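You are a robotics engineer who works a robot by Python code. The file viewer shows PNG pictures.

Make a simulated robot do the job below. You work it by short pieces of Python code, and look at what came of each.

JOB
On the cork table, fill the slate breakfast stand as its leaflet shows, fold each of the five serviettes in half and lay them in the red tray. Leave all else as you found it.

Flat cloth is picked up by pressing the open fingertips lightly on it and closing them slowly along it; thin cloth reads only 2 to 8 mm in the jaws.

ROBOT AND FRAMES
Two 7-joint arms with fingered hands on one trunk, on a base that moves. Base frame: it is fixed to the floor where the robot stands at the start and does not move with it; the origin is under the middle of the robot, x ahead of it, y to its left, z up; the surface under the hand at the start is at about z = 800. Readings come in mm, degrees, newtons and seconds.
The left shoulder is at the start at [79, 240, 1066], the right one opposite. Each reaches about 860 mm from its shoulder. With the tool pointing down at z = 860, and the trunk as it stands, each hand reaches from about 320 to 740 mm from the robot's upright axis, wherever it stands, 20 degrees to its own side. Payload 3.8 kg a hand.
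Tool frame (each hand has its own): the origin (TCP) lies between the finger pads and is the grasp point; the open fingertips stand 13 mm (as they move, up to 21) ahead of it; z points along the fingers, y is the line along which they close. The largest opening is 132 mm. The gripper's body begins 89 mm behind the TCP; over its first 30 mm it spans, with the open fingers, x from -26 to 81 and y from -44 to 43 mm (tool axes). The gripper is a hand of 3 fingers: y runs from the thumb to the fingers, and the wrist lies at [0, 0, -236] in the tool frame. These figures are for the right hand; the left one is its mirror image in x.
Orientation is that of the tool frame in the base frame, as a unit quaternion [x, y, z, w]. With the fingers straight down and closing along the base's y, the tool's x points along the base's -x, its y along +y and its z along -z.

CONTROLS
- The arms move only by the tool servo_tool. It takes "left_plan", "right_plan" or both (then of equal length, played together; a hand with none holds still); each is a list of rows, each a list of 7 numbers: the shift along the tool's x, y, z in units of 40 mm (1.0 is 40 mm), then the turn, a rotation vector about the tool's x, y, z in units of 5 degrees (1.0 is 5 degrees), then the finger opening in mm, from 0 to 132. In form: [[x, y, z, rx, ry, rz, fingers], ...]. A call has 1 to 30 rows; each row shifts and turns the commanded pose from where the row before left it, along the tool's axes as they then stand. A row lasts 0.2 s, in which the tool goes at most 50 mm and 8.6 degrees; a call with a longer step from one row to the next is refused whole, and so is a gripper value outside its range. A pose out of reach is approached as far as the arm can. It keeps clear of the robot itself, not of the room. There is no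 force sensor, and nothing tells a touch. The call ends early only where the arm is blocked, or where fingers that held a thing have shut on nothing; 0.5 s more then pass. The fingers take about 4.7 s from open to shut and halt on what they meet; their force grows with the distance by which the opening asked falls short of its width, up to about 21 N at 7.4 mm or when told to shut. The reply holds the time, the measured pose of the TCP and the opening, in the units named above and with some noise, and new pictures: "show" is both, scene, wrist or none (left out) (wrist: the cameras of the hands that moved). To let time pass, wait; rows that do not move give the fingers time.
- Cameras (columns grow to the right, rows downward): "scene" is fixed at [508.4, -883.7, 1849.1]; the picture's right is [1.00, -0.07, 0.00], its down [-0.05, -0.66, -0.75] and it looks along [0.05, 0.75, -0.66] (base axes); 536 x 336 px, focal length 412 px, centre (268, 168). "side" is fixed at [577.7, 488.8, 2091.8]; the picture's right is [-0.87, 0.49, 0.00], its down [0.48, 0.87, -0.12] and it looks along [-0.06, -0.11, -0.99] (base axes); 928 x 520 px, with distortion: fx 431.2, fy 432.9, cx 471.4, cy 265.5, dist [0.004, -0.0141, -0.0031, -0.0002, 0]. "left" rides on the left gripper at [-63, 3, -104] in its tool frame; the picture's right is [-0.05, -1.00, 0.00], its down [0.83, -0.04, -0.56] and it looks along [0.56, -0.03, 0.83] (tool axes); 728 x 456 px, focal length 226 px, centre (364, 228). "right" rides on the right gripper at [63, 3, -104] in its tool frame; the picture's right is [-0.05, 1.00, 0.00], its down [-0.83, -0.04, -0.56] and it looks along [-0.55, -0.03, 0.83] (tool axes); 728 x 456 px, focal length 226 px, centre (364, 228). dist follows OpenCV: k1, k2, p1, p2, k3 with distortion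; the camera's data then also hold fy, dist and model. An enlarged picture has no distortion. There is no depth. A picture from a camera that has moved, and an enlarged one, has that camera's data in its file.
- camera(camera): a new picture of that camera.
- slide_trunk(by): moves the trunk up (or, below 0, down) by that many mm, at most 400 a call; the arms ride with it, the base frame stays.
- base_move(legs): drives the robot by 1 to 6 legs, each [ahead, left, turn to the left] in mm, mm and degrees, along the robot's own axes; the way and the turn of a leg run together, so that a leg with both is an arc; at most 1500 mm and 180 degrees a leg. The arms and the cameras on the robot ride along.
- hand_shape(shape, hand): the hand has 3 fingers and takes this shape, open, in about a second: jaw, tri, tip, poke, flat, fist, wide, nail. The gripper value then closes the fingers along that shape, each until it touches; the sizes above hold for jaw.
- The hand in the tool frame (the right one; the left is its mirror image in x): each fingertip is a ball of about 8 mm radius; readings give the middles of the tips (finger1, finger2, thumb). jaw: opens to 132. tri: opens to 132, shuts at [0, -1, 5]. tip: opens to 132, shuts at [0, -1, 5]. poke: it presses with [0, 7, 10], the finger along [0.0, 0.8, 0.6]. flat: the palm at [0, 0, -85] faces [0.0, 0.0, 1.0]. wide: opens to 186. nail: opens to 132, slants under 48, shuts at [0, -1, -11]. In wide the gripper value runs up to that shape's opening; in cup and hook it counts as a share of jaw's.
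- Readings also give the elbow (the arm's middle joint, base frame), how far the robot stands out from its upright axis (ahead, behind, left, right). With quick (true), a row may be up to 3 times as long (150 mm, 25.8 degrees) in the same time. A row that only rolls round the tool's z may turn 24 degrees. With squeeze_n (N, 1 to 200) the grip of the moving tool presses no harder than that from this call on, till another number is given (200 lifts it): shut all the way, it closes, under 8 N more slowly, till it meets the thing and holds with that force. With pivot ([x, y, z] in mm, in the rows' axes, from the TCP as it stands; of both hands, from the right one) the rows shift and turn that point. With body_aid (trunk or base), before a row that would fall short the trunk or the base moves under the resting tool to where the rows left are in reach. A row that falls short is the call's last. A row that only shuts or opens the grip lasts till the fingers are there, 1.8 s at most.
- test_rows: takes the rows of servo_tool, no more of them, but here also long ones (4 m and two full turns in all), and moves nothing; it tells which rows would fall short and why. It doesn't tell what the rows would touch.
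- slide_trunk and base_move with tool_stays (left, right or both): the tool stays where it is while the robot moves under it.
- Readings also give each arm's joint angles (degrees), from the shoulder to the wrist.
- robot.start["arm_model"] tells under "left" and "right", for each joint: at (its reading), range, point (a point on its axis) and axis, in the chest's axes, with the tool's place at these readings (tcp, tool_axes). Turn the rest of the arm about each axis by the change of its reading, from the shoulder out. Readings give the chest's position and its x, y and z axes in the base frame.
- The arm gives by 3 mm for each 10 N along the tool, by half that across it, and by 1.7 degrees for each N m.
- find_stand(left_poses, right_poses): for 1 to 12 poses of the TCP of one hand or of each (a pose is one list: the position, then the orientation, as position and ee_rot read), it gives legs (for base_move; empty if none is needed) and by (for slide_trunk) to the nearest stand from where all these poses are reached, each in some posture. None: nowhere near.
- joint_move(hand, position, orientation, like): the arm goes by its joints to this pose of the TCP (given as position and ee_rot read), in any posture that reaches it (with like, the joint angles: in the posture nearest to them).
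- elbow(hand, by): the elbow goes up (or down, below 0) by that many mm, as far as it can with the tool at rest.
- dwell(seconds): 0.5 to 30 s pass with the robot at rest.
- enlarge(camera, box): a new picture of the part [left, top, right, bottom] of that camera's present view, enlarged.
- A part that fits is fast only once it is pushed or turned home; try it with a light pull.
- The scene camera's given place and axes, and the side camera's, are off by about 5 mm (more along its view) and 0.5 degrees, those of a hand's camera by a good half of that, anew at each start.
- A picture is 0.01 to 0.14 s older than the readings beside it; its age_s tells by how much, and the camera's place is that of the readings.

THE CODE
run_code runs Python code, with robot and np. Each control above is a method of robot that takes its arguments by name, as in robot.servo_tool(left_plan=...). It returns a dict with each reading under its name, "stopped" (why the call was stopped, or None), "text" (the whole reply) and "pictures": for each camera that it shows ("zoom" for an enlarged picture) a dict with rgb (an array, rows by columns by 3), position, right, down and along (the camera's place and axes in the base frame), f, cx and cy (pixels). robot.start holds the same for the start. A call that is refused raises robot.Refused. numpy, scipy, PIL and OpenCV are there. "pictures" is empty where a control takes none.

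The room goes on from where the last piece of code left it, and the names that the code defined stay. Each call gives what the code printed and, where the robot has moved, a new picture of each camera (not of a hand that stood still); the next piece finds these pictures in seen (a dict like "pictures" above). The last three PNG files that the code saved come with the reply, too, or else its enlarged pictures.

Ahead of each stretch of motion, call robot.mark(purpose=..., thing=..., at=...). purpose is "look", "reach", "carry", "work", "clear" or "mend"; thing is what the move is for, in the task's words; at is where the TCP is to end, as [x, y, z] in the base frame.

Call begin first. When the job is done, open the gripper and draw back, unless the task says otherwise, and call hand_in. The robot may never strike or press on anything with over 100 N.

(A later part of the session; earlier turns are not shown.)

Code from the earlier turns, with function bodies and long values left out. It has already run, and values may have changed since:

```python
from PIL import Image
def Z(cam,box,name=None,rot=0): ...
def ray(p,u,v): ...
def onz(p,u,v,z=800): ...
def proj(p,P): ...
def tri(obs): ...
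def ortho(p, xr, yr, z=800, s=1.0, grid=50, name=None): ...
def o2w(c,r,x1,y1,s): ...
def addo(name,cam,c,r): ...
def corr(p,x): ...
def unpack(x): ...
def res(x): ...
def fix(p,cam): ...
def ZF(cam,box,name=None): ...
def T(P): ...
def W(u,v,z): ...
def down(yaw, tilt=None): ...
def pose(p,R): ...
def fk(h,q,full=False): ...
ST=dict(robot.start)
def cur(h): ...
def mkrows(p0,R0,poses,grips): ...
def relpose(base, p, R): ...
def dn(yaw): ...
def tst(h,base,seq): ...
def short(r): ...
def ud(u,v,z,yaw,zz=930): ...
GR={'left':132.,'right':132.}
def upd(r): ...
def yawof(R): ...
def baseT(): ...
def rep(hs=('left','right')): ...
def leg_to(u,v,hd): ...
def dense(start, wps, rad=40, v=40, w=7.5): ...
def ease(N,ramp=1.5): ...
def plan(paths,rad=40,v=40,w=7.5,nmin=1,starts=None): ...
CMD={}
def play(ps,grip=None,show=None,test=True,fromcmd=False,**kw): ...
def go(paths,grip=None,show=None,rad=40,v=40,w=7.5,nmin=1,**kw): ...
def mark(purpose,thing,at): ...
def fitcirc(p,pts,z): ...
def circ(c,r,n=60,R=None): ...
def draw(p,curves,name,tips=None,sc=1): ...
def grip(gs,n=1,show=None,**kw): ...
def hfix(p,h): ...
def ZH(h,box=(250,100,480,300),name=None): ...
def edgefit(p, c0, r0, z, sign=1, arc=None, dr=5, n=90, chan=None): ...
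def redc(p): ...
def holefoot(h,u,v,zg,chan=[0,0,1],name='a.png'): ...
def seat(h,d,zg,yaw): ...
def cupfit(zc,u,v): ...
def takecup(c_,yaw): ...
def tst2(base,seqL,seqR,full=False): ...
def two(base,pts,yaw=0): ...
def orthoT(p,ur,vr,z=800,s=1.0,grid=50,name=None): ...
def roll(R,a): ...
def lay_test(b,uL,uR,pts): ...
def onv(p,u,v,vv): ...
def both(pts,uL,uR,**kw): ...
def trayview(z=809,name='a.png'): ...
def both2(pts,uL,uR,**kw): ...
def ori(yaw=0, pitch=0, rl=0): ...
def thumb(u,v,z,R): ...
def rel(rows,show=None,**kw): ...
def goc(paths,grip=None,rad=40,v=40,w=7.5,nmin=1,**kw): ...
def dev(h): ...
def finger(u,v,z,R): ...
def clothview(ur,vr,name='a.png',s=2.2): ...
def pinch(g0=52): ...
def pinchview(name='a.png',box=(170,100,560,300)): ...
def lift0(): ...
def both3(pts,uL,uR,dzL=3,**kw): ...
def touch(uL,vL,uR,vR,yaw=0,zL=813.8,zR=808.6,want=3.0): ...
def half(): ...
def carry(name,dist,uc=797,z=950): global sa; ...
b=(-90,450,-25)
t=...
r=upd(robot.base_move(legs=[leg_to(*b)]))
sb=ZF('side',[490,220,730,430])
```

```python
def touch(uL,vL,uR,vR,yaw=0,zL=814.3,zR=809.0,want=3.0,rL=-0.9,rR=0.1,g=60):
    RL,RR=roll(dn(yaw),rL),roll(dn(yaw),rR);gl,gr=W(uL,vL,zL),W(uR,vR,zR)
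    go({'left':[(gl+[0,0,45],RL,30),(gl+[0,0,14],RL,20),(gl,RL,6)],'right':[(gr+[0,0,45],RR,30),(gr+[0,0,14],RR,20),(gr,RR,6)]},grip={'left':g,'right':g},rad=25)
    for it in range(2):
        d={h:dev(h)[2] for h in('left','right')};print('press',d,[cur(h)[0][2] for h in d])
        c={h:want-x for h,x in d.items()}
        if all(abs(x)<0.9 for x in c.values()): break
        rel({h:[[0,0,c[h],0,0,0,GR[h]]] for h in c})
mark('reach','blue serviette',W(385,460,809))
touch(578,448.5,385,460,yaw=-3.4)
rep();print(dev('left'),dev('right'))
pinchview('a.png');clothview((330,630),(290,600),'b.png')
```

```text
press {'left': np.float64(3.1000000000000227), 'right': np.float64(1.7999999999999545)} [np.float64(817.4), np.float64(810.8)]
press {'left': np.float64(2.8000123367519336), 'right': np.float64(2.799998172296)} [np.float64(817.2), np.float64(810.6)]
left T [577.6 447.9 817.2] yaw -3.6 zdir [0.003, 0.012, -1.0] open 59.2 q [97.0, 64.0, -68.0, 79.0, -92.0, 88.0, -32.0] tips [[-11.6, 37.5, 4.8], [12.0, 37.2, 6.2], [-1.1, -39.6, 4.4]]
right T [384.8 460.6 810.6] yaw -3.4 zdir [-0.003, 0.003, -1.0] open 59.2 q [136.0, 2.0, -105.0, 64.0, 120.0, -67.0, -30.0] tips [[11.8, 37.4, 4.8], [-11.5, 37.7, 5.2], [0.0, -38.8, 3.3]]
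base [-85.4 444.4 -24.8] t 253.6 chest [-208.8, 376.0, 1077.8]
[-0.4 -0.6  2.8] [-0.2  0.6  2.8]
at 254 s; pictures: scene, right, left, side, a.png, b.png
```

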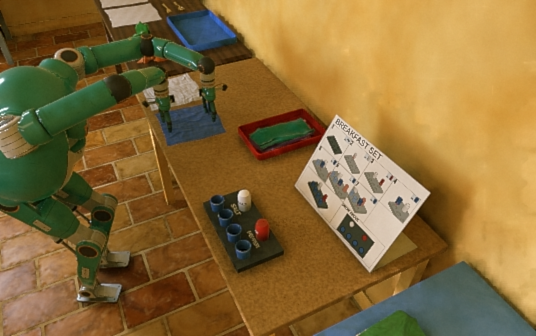

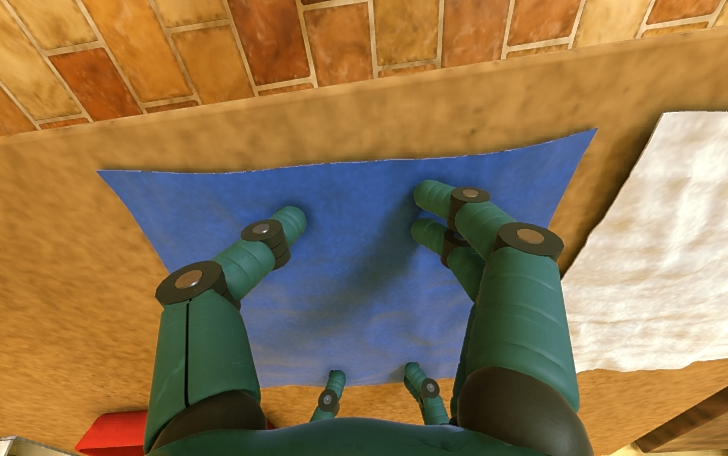

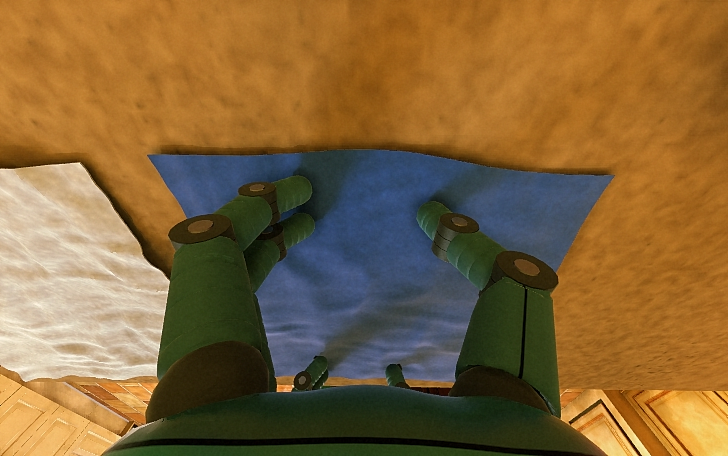

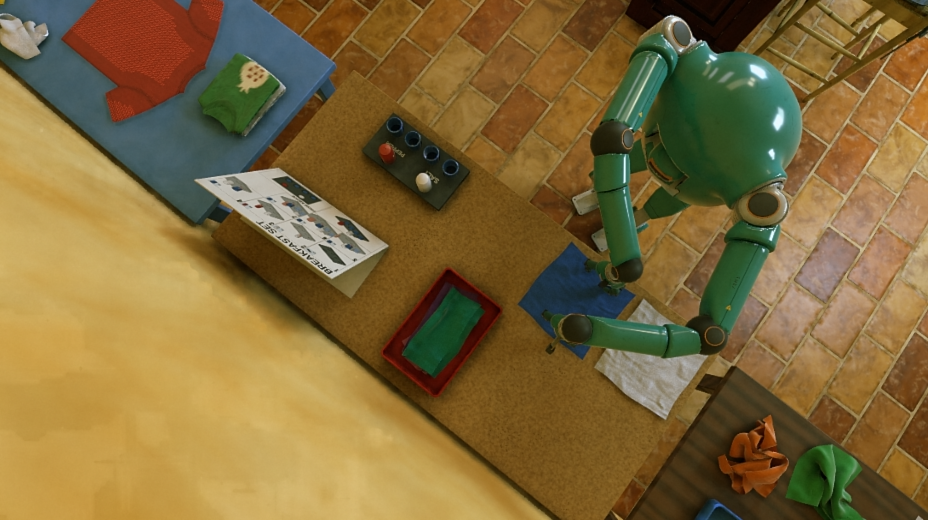

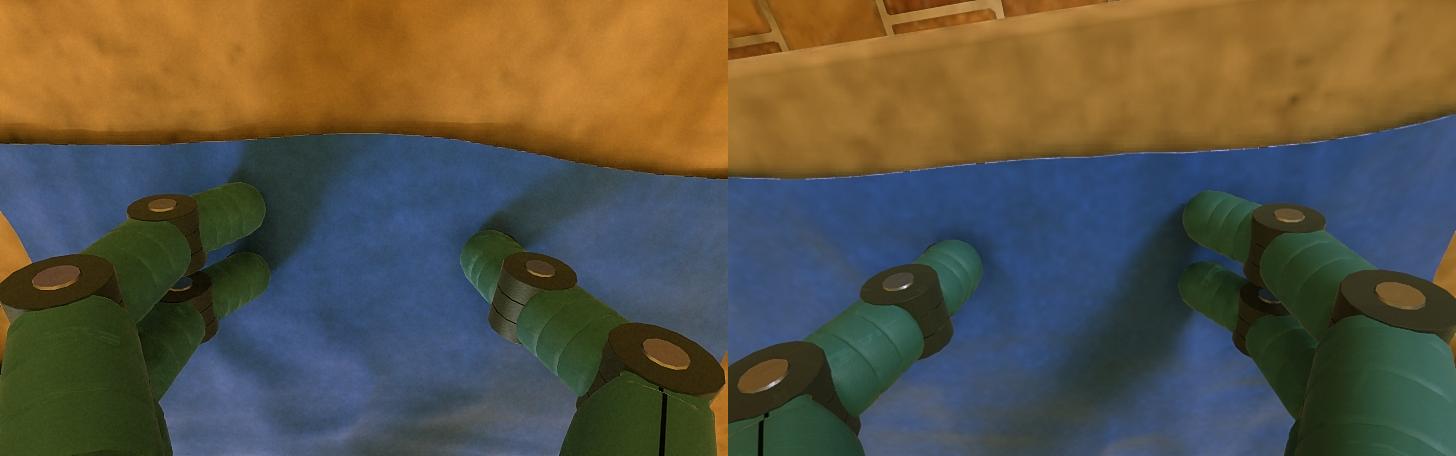

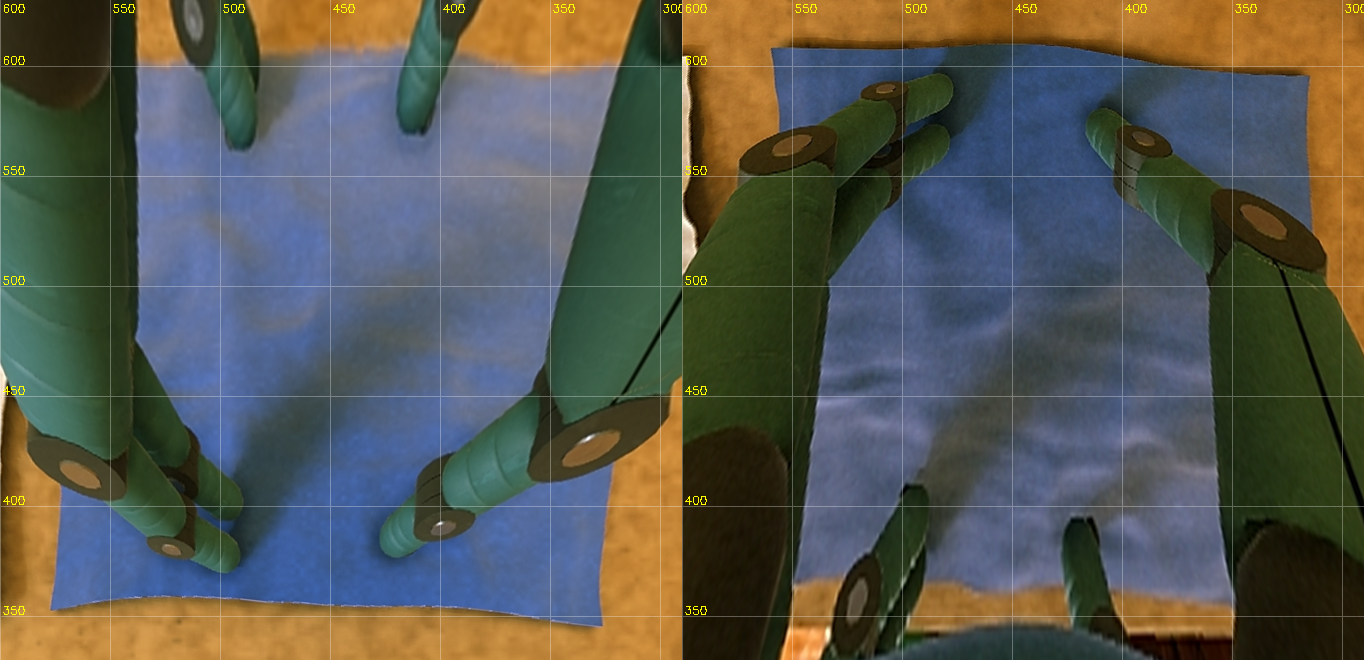

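```python
mark('work','blue serviette',W(385,460,809))
half();print(dev('left'),dev('right'))
pinchview('a.png');clothview((330,630),(290,600),'b.png')
```

```text
STOPPED: stopped in row 8 (right hand): the held thing left the tool; the commanded pose is now the measured one
left T [577.7 448.5 816.3] yaw -3.6 zdir [0.002, 0.016, -1.0] open 20.8 q [98.0, 64.0, -68.0, 79.0, -92.0, 88.0, -32.0] tips [[-12.1, 17.4, 3.9], [12.4, 17.0, 4.8], [0.5, -16.9, 3.1]]
right T [385.2 459.8 811.6] yaw -3.4 zdir [-0.001, 0.004, -1.0] open 27.6 q [137.0, 2.0, -105.0, 64.0, 120.0, -66.0, -30.0] tips [[12.5, 24.1, 6.4], [-12.4, 24.8, 6.3], [0.0, -23.8, 5.3]]
base [-85.3 444.4 -24.8] t 258.3 chest [-208.2, 376.1, 1077.7]
[-0.3 -0.   1.9] [ 0.2 -0.2  3.8]
at 258 s; pictures: scene, right, left, side, a.png, b.png
```

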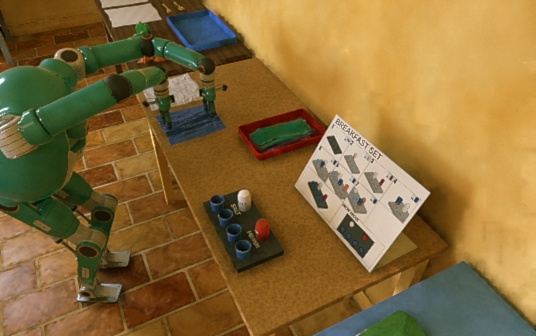

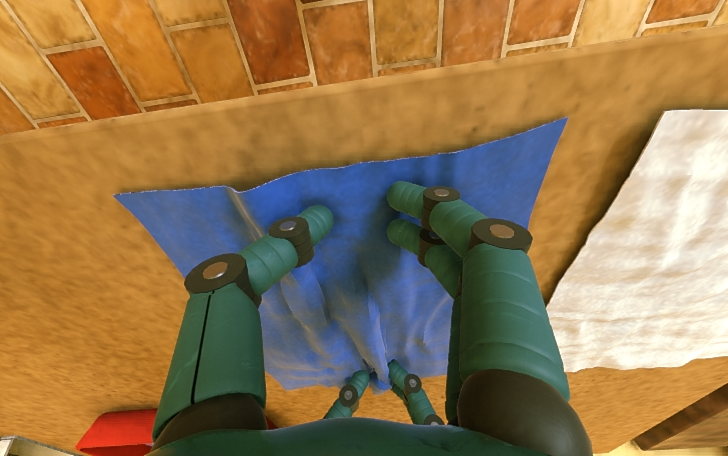

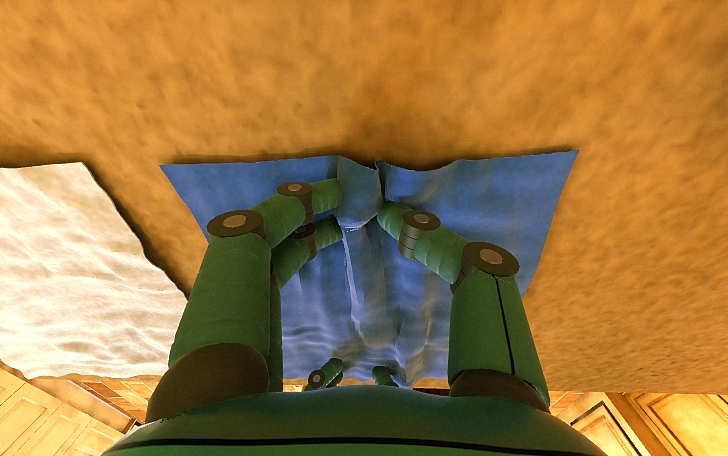

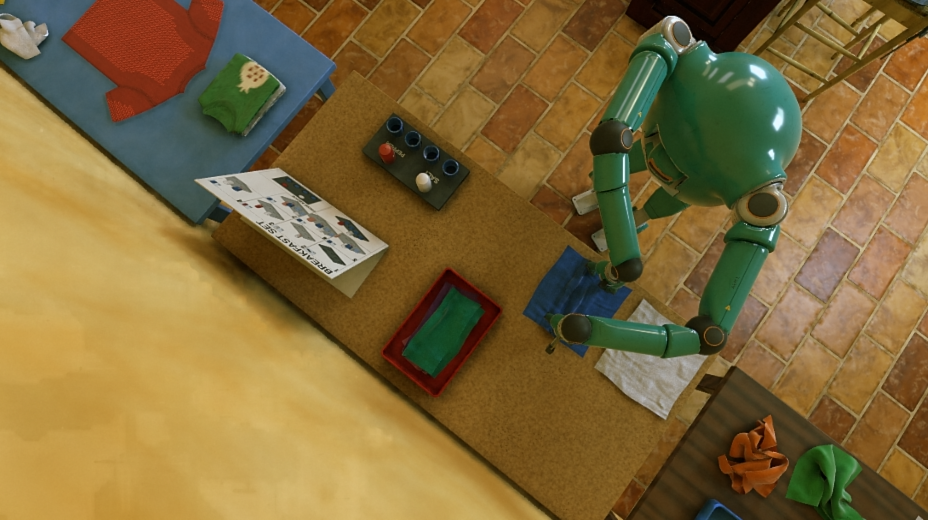

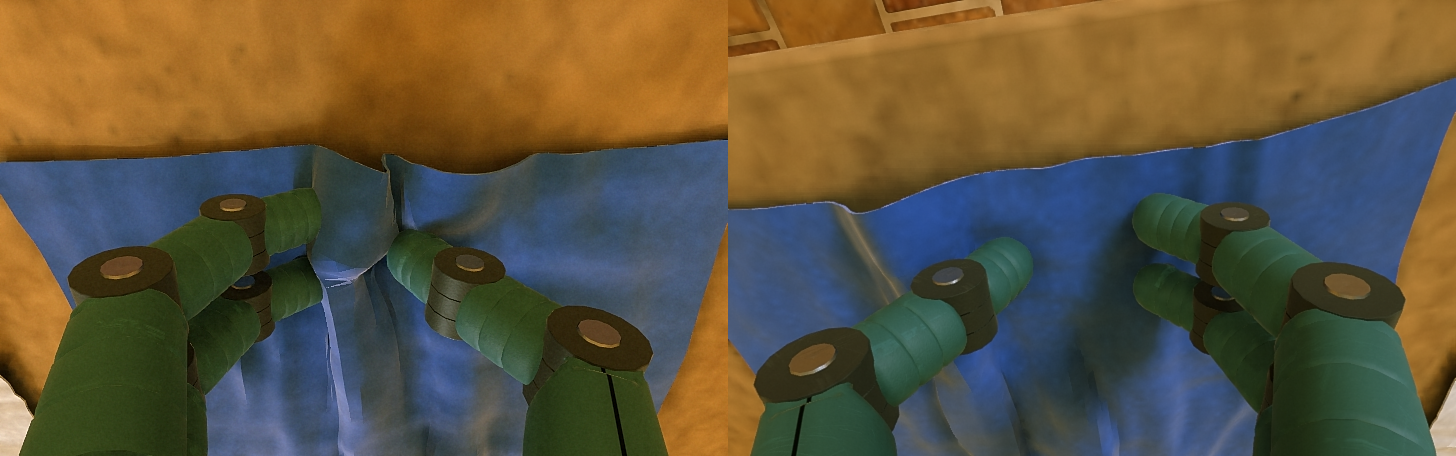

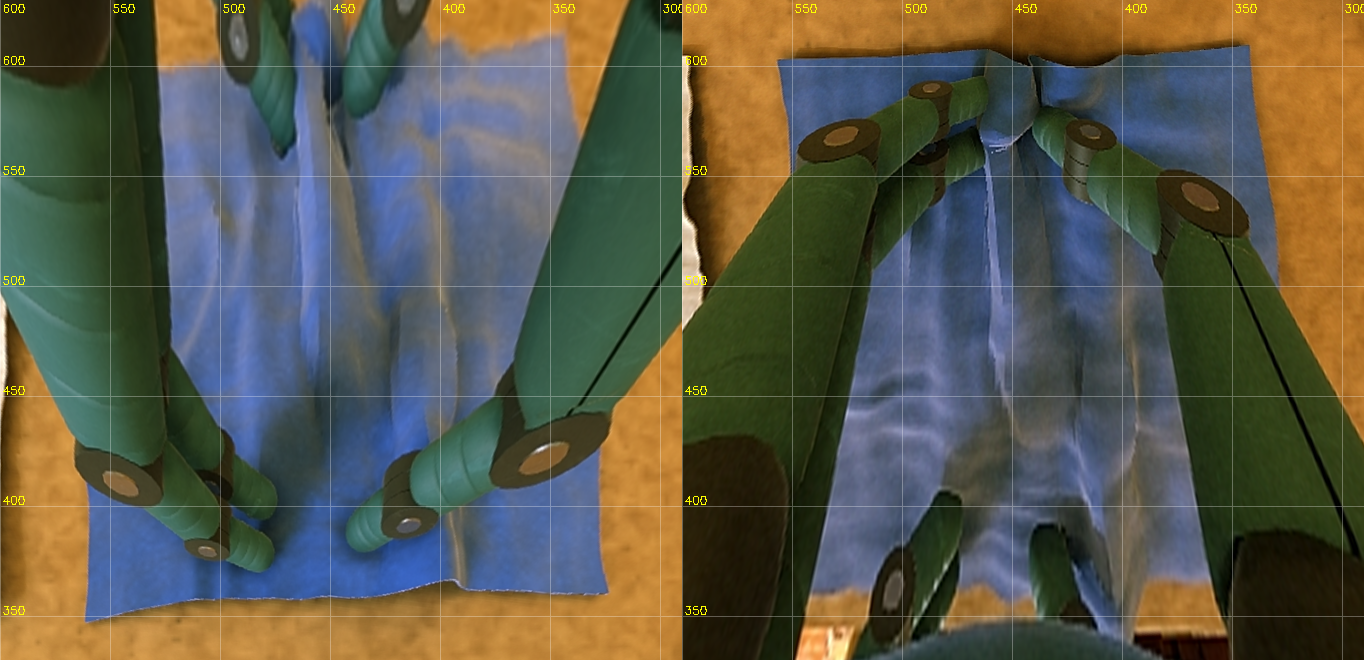

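```python
for h in('left','right'): CMD[h]=cur(h)
mark('mend','blue serviette',W(385,442,808))
RR=roll(dn(-1),-0.4)
p=cur('right')[0]
go({'right':[(p+[0,0,12],RR,8),(W(385,442,823),RR,10),(W(385,442,807),RR,6)]},grip={'right':[28,36,46,56]},rad=5)
print(dev('right'));rep()
gs=[52,48,44,40,36,32]
rel({'right':[[0,0,0,-0.03,0,0,g] for g in gs]},squeeze_n=20);rep();print(dev('right'))
pinchview('a.png');clothview((330,630),(290,600),'b.png');
```

```text
[-0.   0.1  3.4]
left T [577.3 448.8 816.6] yaw -3.6 zdir [0.002, 0.016, -1.0] open 20.2 q [98.0, 64.0, -68.0, 78.0, -92.0, 88.0, -32.0] tips [[-12.0, 18.0, 5.8], [12.4, 17.0, 4.8], [-0.5, -17.2, 3.1]]
right T [385.  442.1 810.4] yaw -1.3 zdir [0.005, 0.003, -1.0] open 56.0 q [136.0, 5.0, -104.0, 67.0, 118.0, -66.0, -31.0] tips [[11.7, 36.5, 4.9], [-11.7, 35.5, 4.9], [0.0, -37.0, 3.8]]
base [-85.4 444.4 -24.8] t 260.0 chest [-208.8, 376.0, 1077.9]
left T [577.4 448.8 816.6] yaw -3.6 zdir [0.002, 0.016, -1.0] open 20.4 q [98.0, 64.0, -68.0, 79.0, -92.0, 88.0, -32.0] tips [[-12.0, 18.0, 5.8], [12.4, 17.0, 4.8], [-0.5, -17.2, 3.1]]
right T [386.1 441.6 809.4] yaw -1.3 zdir [0.006, 0.009, -1.0] open 27.2 q [136.0, 5.0, -104.0, 68.0, 118.0, -66.0, -32.0] tips [[12.0, 20.6, 4.0], [-12.0, 17.7, 3.6], [0.2, -17.9, 1.8]]
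base [-85.4 444.4 -24.8] t 262.6 chest [-208.5, 376.0, 1077.7]
[ 1.1 -0.4  2.4]
at 263 s; pictures: scene, right, side, a.png, b.png
```

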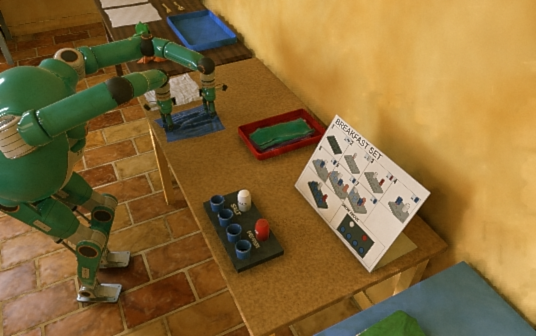

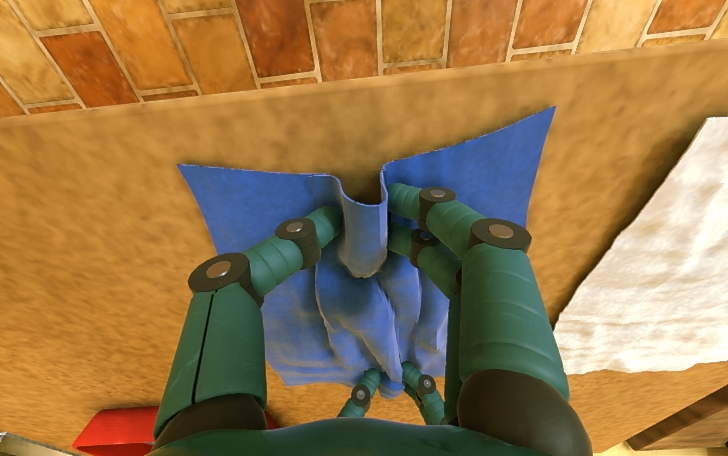

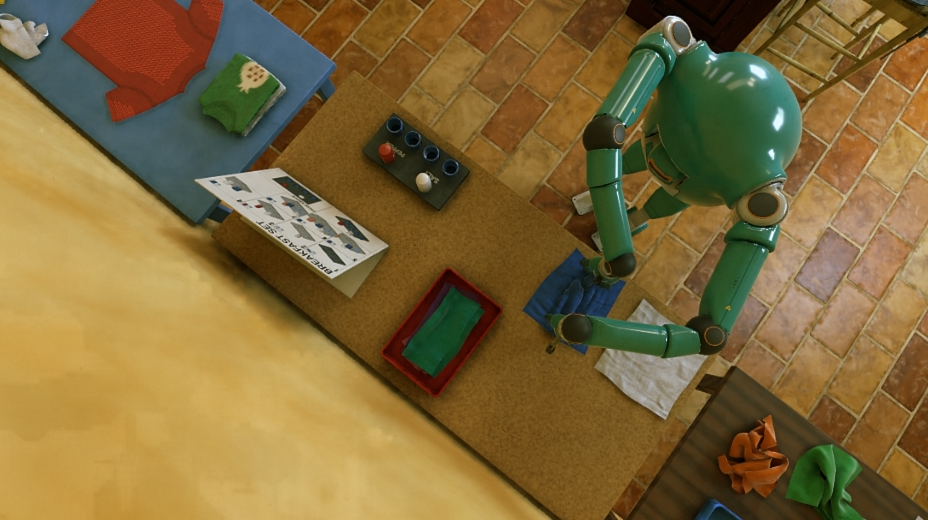

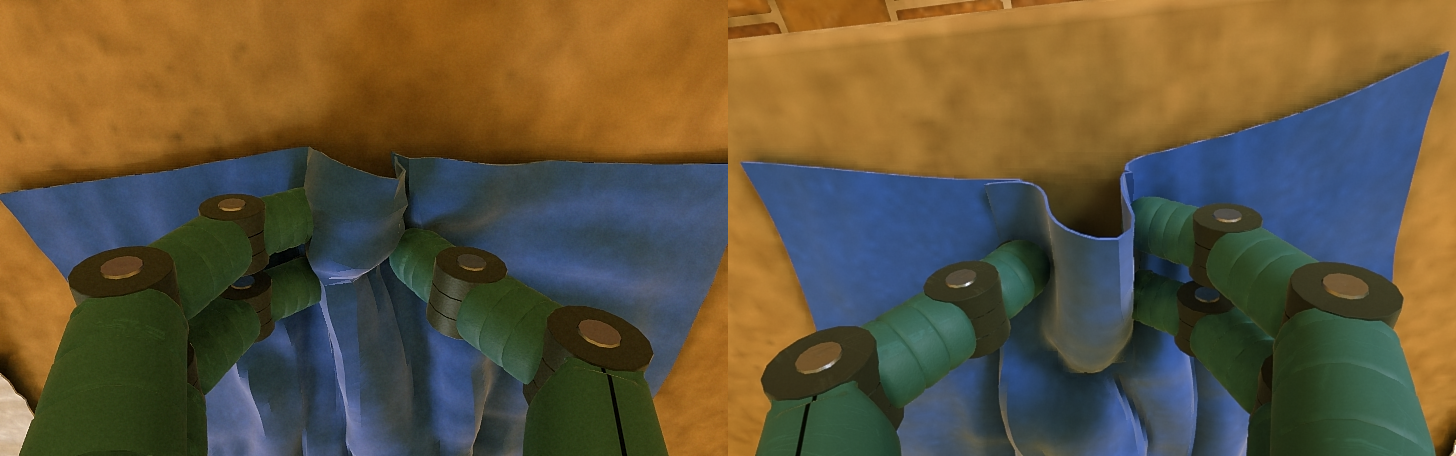

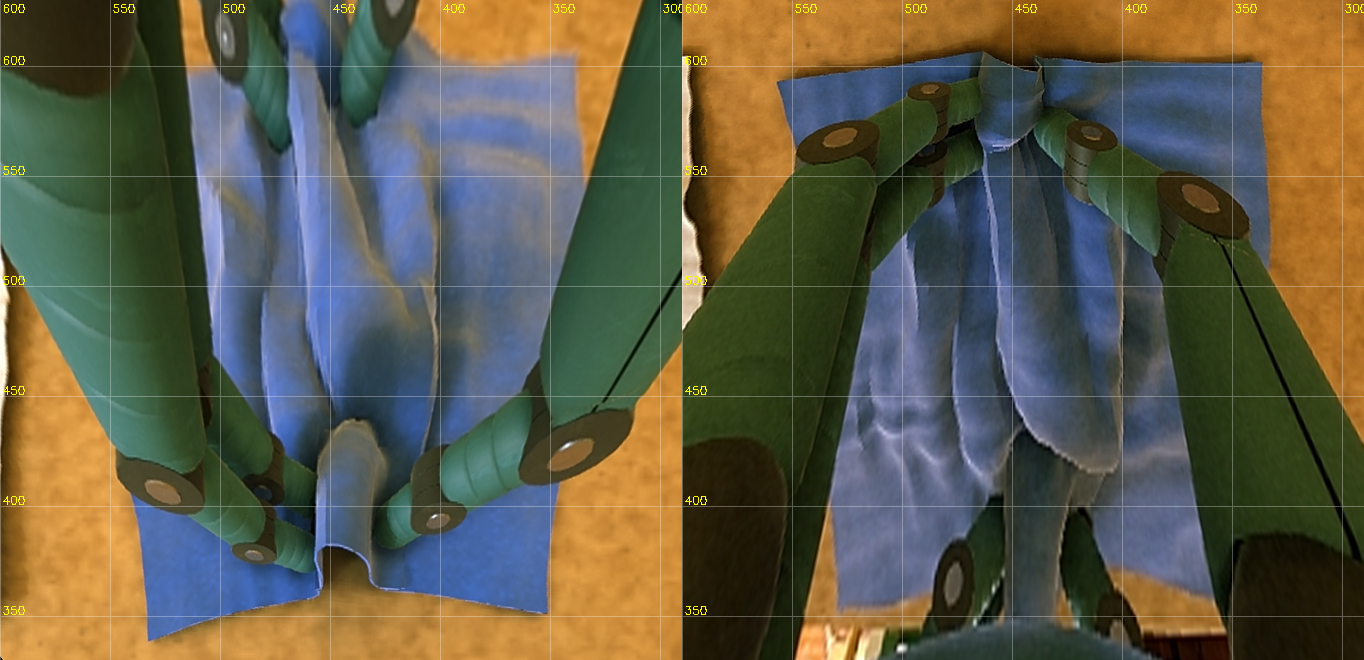

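```python
mark('work','blue serviette',W(385,442,842))
rel({'left':[[0,0,0,0,0,0,g] for g in (17,13,9,4,0)],'right':[[0,0,-0.2,0,0,0,g] for g in (20,14,9,4,0)]},squeeze_n=20);rep()
if ST['left_opening']>1 and ST['right_opening']>1:
    lift0();rep()
pinchview('a.png');sa=ZF('scene',[140,80,240,155],'b.png')
```

```text
left T [577.8 448.9 816.4] yaw -3.6 zdir [0.002, 0.016, -1.0] open 7.0 q [98.0, 64.0, -68.0, 78.0, -92.0, 88.0, -32.0] tips [[-12.4, 6.7, 3.0], [12.2, 7.4, 2.9], [0.1, -3.9, -0.5]]
right T [385.8 442.9 808. ] yaw -1.2 zdir [0.003, 0.014, -1.0] open 10.6 q [135.0, 5.0, -104.0, 68.0, 118.0, -65.0, -32.0] tips [[11.8, 8.8, 2.9], [-11.6, 7.1, 2.8], [-0.3, -5.4, -0.6]]
base [-85.4 444.4 -24.8] t 264.3 chest [-208.2, 376.3, 1077.7]
open 4.4 7.4 [[-11.6, 6.8, 4.0], [12.0, 6.7, 4.5], [-0.7, -4.1, 0.6]] [[11.8, 7.6, 2.5], [-11.6, 7.1, 2.8], [0.1, -3.6, 0.4]]
left T [578.7 448.7 848.5] yaw -3.6 zdir [0.0, 0.018, -1.0] open 4.4 q [100.0, 65.0, -67.0, 79.0, -90.0, 91.0, -32.0] tips [[-11.6, 6.8, 4.0], [12.0, 6.7, 4.5], [-0.7, -4.1, 0.6]]
right T [385.7 441.5 838.5] yaw -1.2 zdir [0.002, 0.01, -1.0] open 7.4 q [138.0, 7.0, -103.0, 68.0, 120.0, -68.0, -32.0] tips [[11.8, 7.6, 2.5], [-11.6, 7.1, 2.8], [0.1, -3.6, 0.4]]
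base [-85.4 444.4 -24.8] t 266.4 chest [-208.1, 376.4, 1077.8]
at 266 s; pictures: scene, right, left, side, a.png, b.png
```

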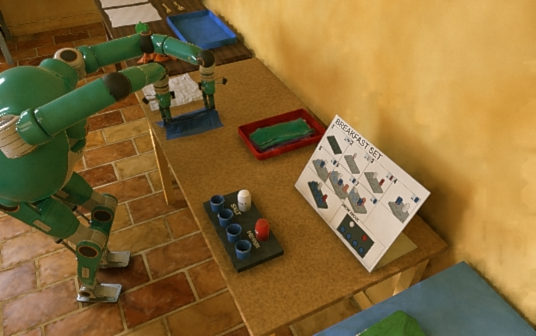

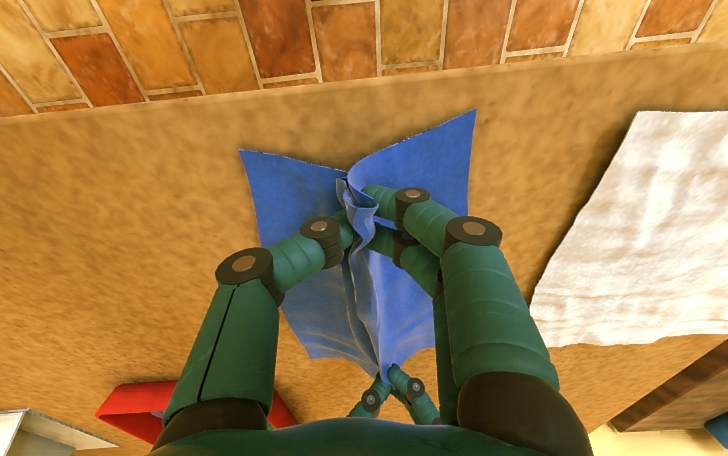

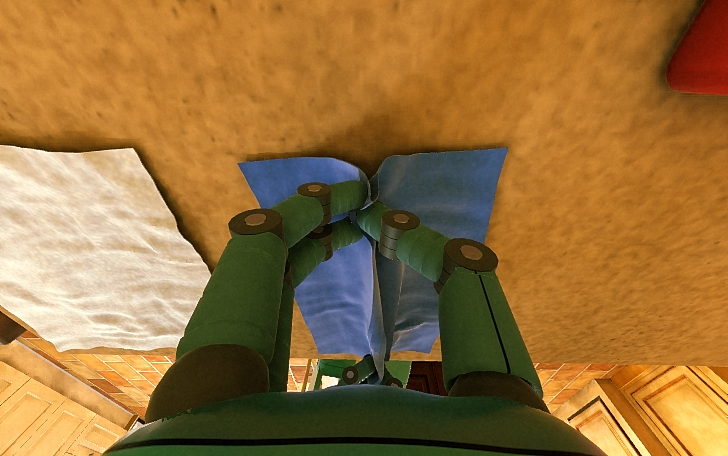

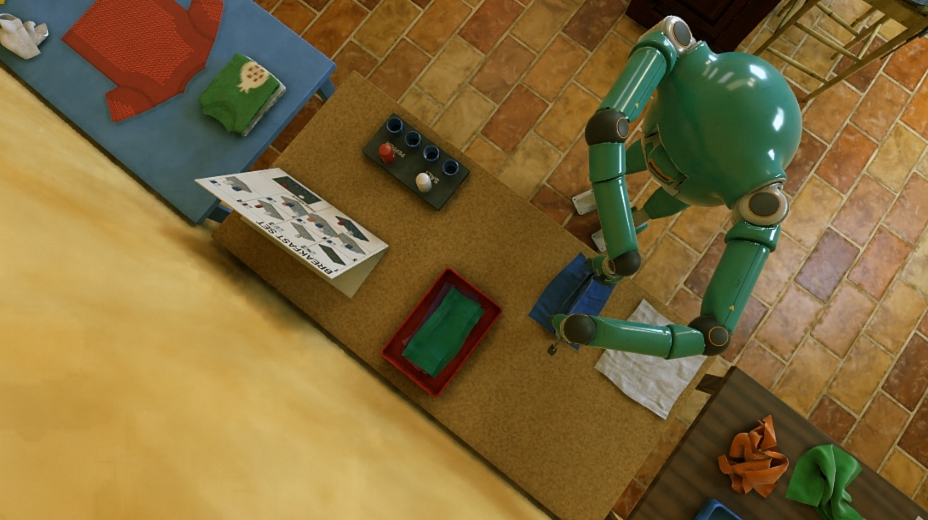

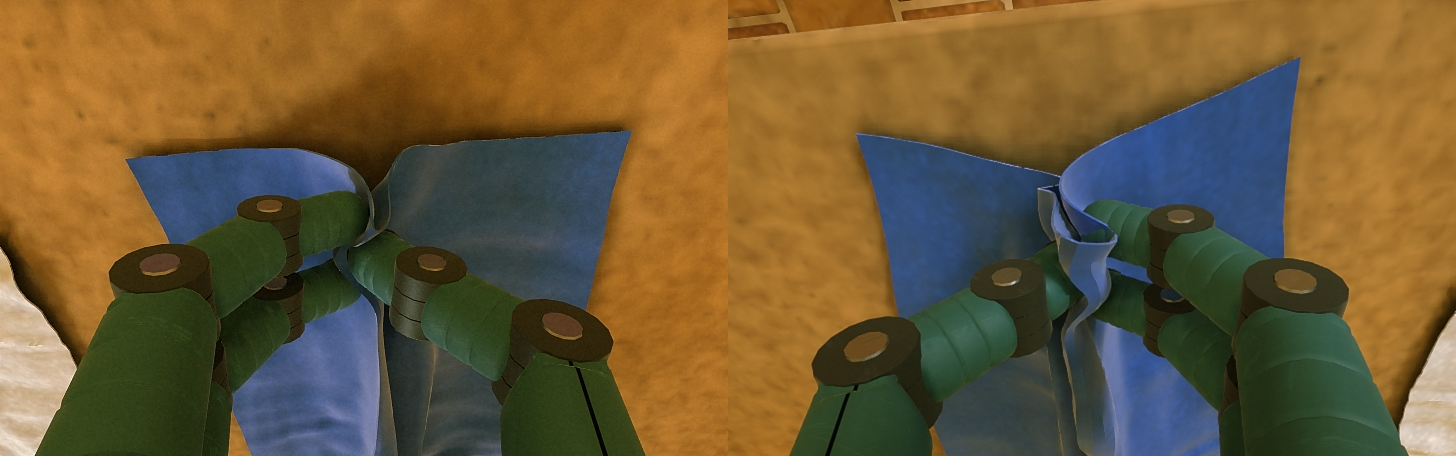

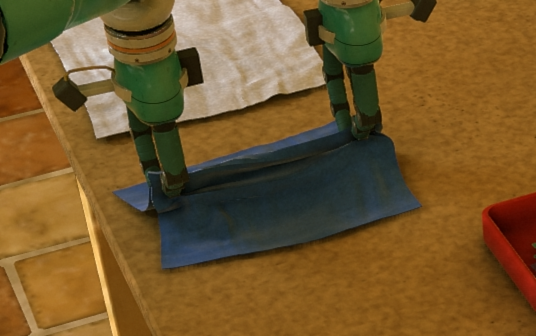

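```python
carry('blue serviette',192,uc=793)
sa=ZF('scene',[235,70,315,130]);
Image.fromarray(np.ascontiguousarray(sa['rgb'])).save('a.png')
```

```text
4.4 7.4
left T [884.1 323.4 952. ] yaw -0.2 zdir [-0.001, 0.138, -0.99] open 4.4 q [112.0, 65.0, -67.0, 68.0, -91.0, 107.0, -37.0] tips [[-11.6, 6.8, 4.0], [12.0, 6.7, 4.5], [-0.7, -4.1, 0.6]]
right T [691.6 324.7 949.9] yaw 0.0 zdir [0.001, 0.138, -0.99] open 7.4 q [143.0, 4.0, -92.0, 51.0, 126.0, -79.0, -42.0] tips [[11.8, 7.6, 2.5], [-11.6, 7.1, 2.8], [0.1, -3.6, 0.4]]
base [193.9 285.7 -25.4] t 270.9 chest [110.0, 335.0, 1077.9]
at 271 s; pictures: scene, right, left, side, b.png, a.png
```

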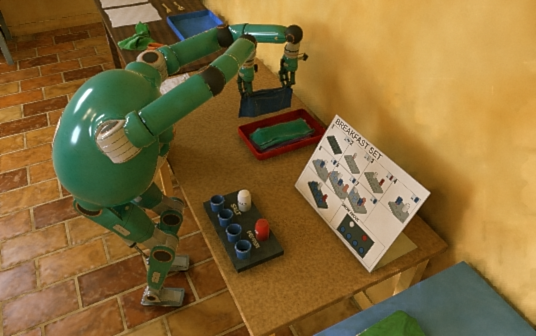

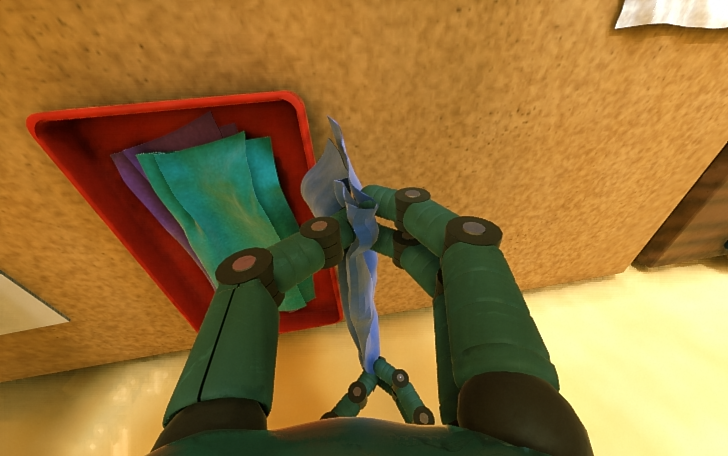

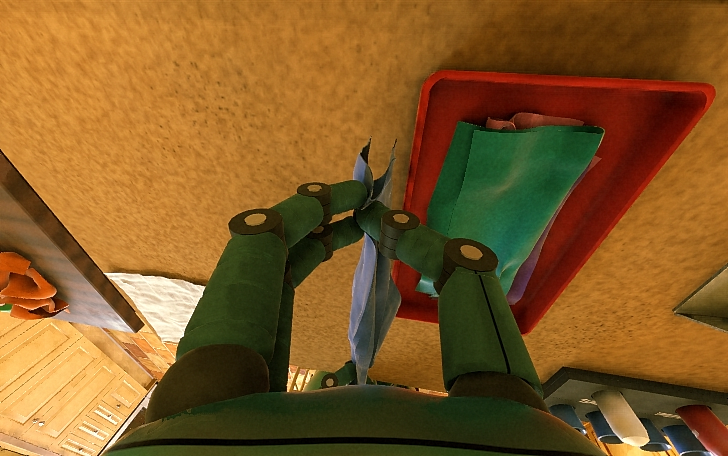

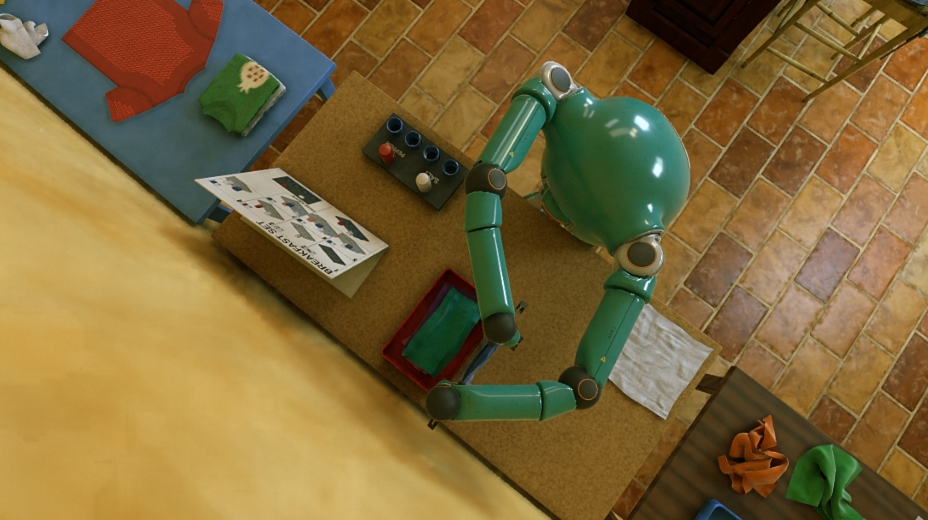

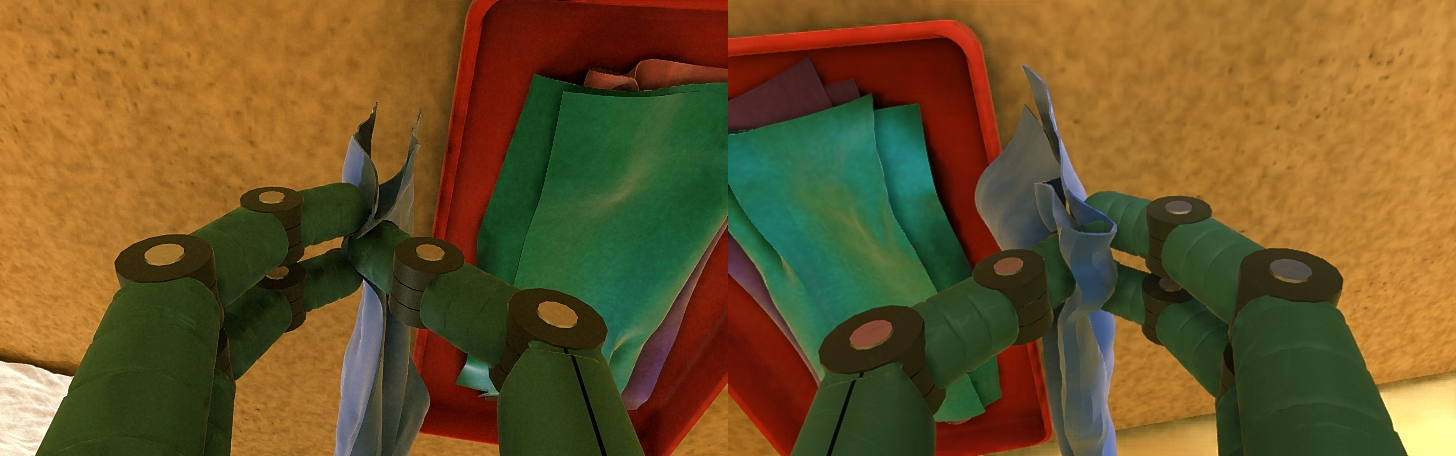

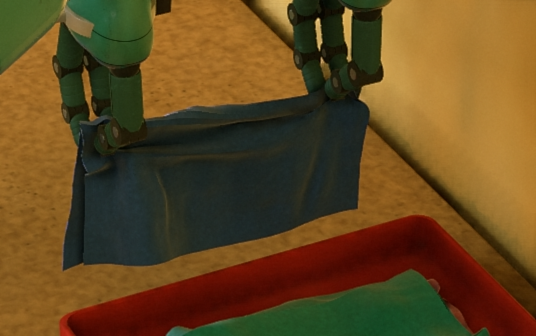

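```python
print([onv(sa,*p,315) for p in ((84,264),(358,209),(64,269))])
mark('carry','blue serviette',W(697,174,858))
both3([(324,914,-9),(260,905,-8),(214,884,-6),(180,862,-4)],889,697,v=16,rad=18)
rep();trayview(835);pinchview('b.png',(200,80,600,330))
```

```text
[array([672.8, 315. , 850.5]), array([907.9, 315. , 830.3]), array([656.5, 315. , 851. ])]
left T [888.2 180.  865.4] yaw -0.1 zdir [-0.0, 0.069, -0.998] open 4.4 q [111.0, 41.0, -69.0, 45.0, -95.0, 96.0, -37.0] tips [[-11.6, 6.8, 4.0], [12.0, 6.7, 4.5], [-0.7, -4.1, 0.6]]
right T [696.6 179.2 861.9] yaw 0.0 zdir [-0.001, 0.065, -0.998] open 7.2 q [133.0, 21.0, -100.0, 71.0, 118.0, -70.0, -44.0] tips [[11.8, 7.6, 2.5], [-11.6, 7.1, 2.8], [0.1, -3.6, 0.4]]
base [194.1 285.4 -25.4] t 274.5 chest [109.6, 334.7, 1078.9]
at 275 s; pictures: scene, right, left, side, a.png, b.png
```

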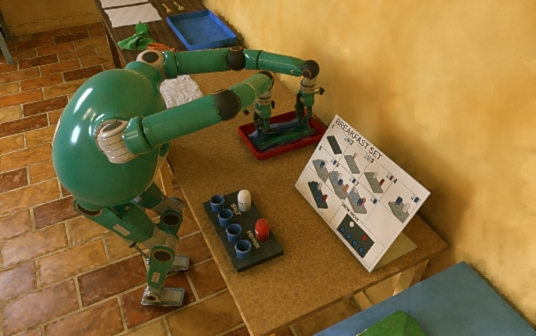

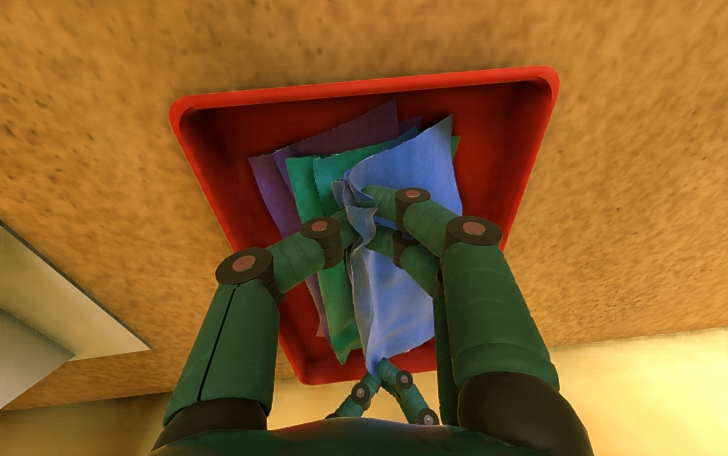

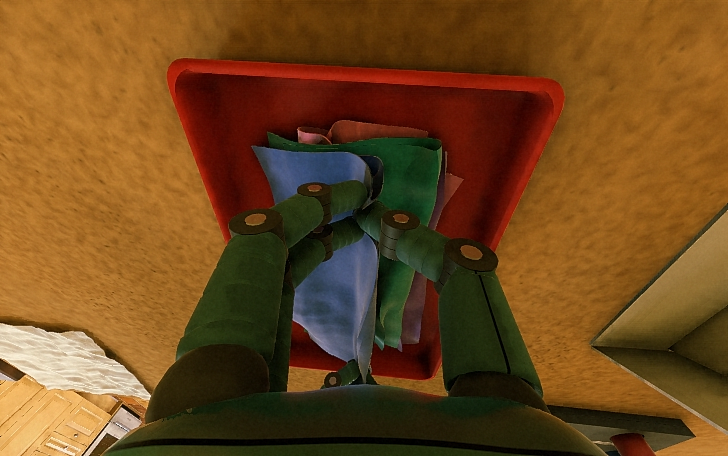

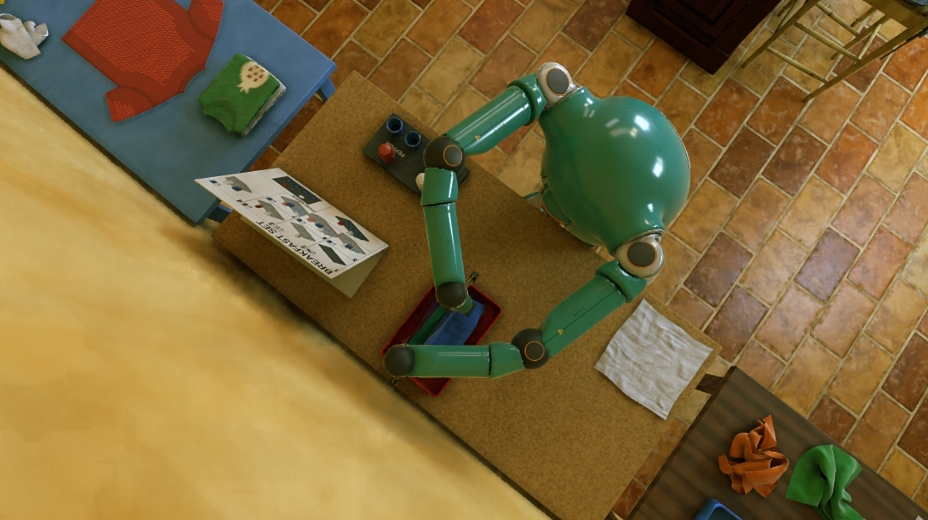

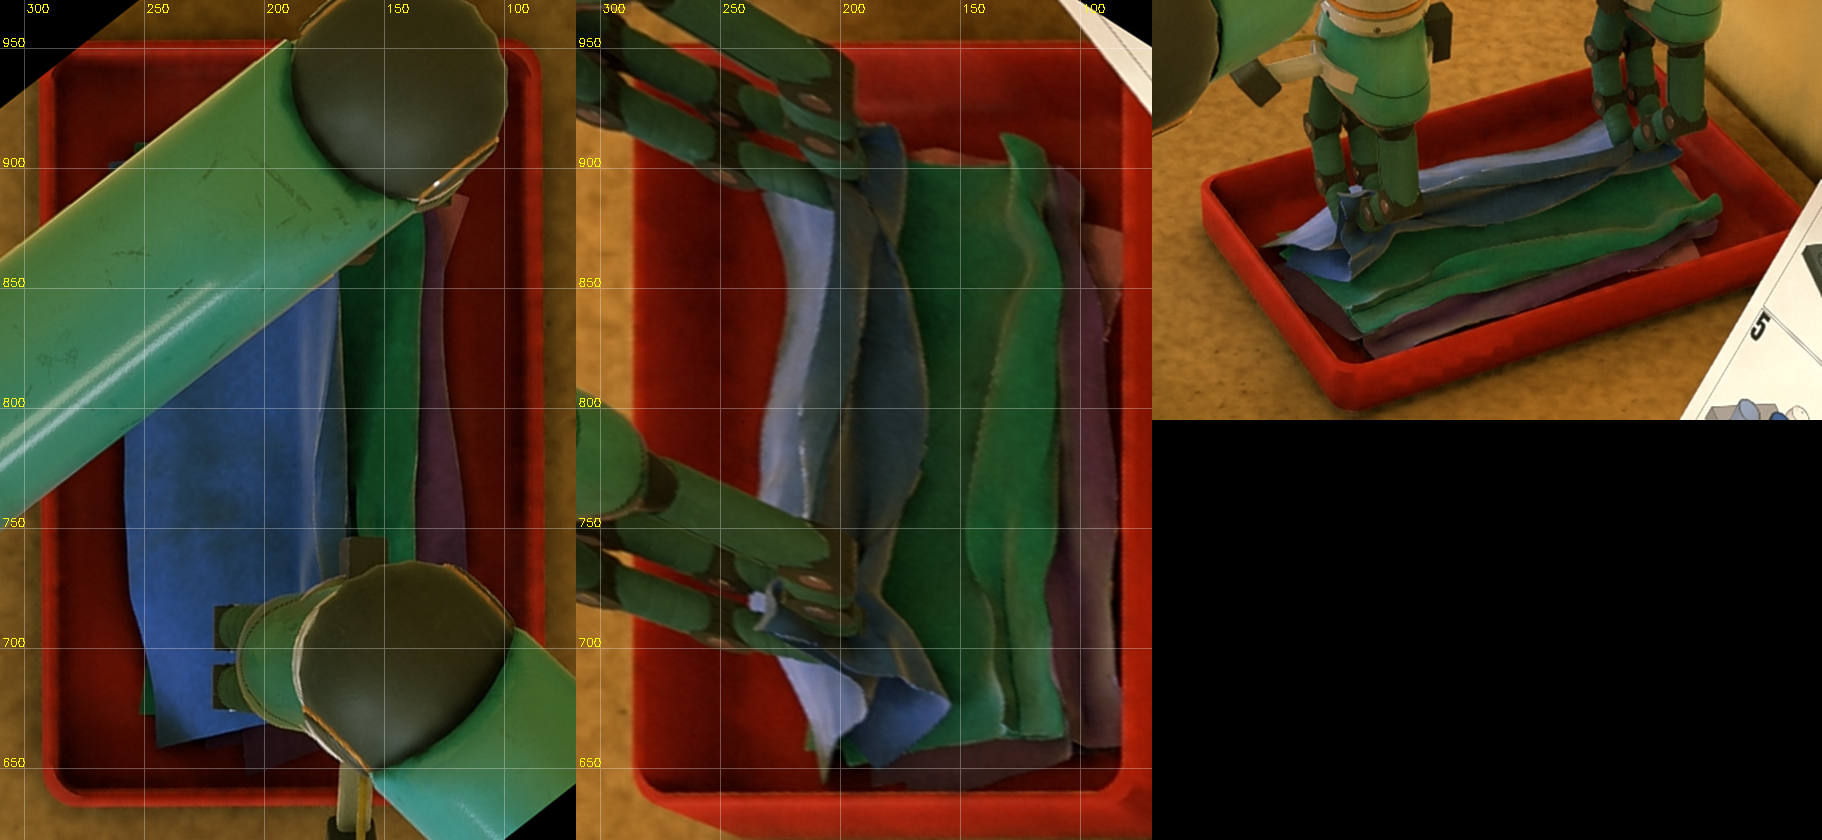

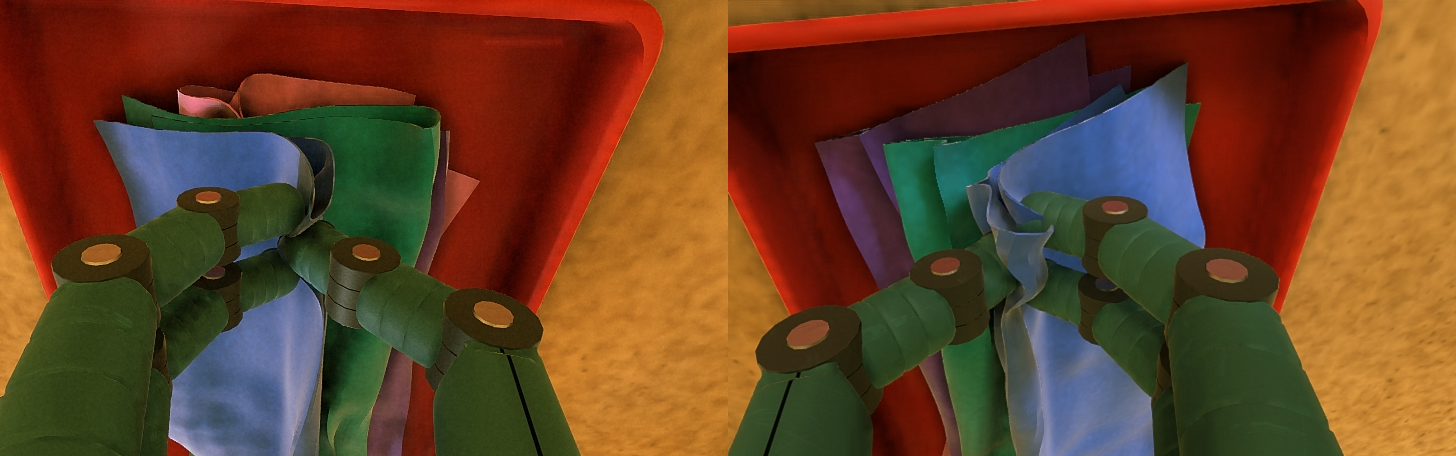

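```python
mark('carry','blue serviette',W(697,166,856))
both3([(166,856,-4)],889,697,v=10)
mark('clear','blue serviette',W(697,148,905))
rel({h:[[0,-2.5,-0.3,0,0,0,g] for g in (10,15,20,26,32,38)]+[[0,0,-d,0,0,0,g] for d,g in((10,44),(16,50),(20,56))] for h in('left','right')})
rep();trayview(838);pinchview('b.png',(200,80,600,330))
```

```text
left T [889.8 147.3 906.1] yaw -0.1 zdir [-0.0, 0.069, -0.998] open 54.4 q [118.0, 32.0, -70.0, 28.0, -95.0, 99.0, -44.0] tips [[-12.8, 35.7, 5.3], [12.0, 34.8, 5.3], [0.2, -37.6, 3.6]]
right T [696.6 148.1 902.7] yaw -0.1 zdir [0.003, 0.075, -0.997] open 54.4 q [136.0, 27.0, -99.0, 73.0, 120.0, -74.0, -47.0] tips [[11.2, 35.8, 5.8], [-12.7, 34.8, 5.4], [0.2, -36.6, 3.9]]
base [194.1 285.4 -25.4] t 277.8 chest [109.6, 334.6, 1078.8]
at 278 s; pictures: scene, right, left, side, a.png, b.png
```

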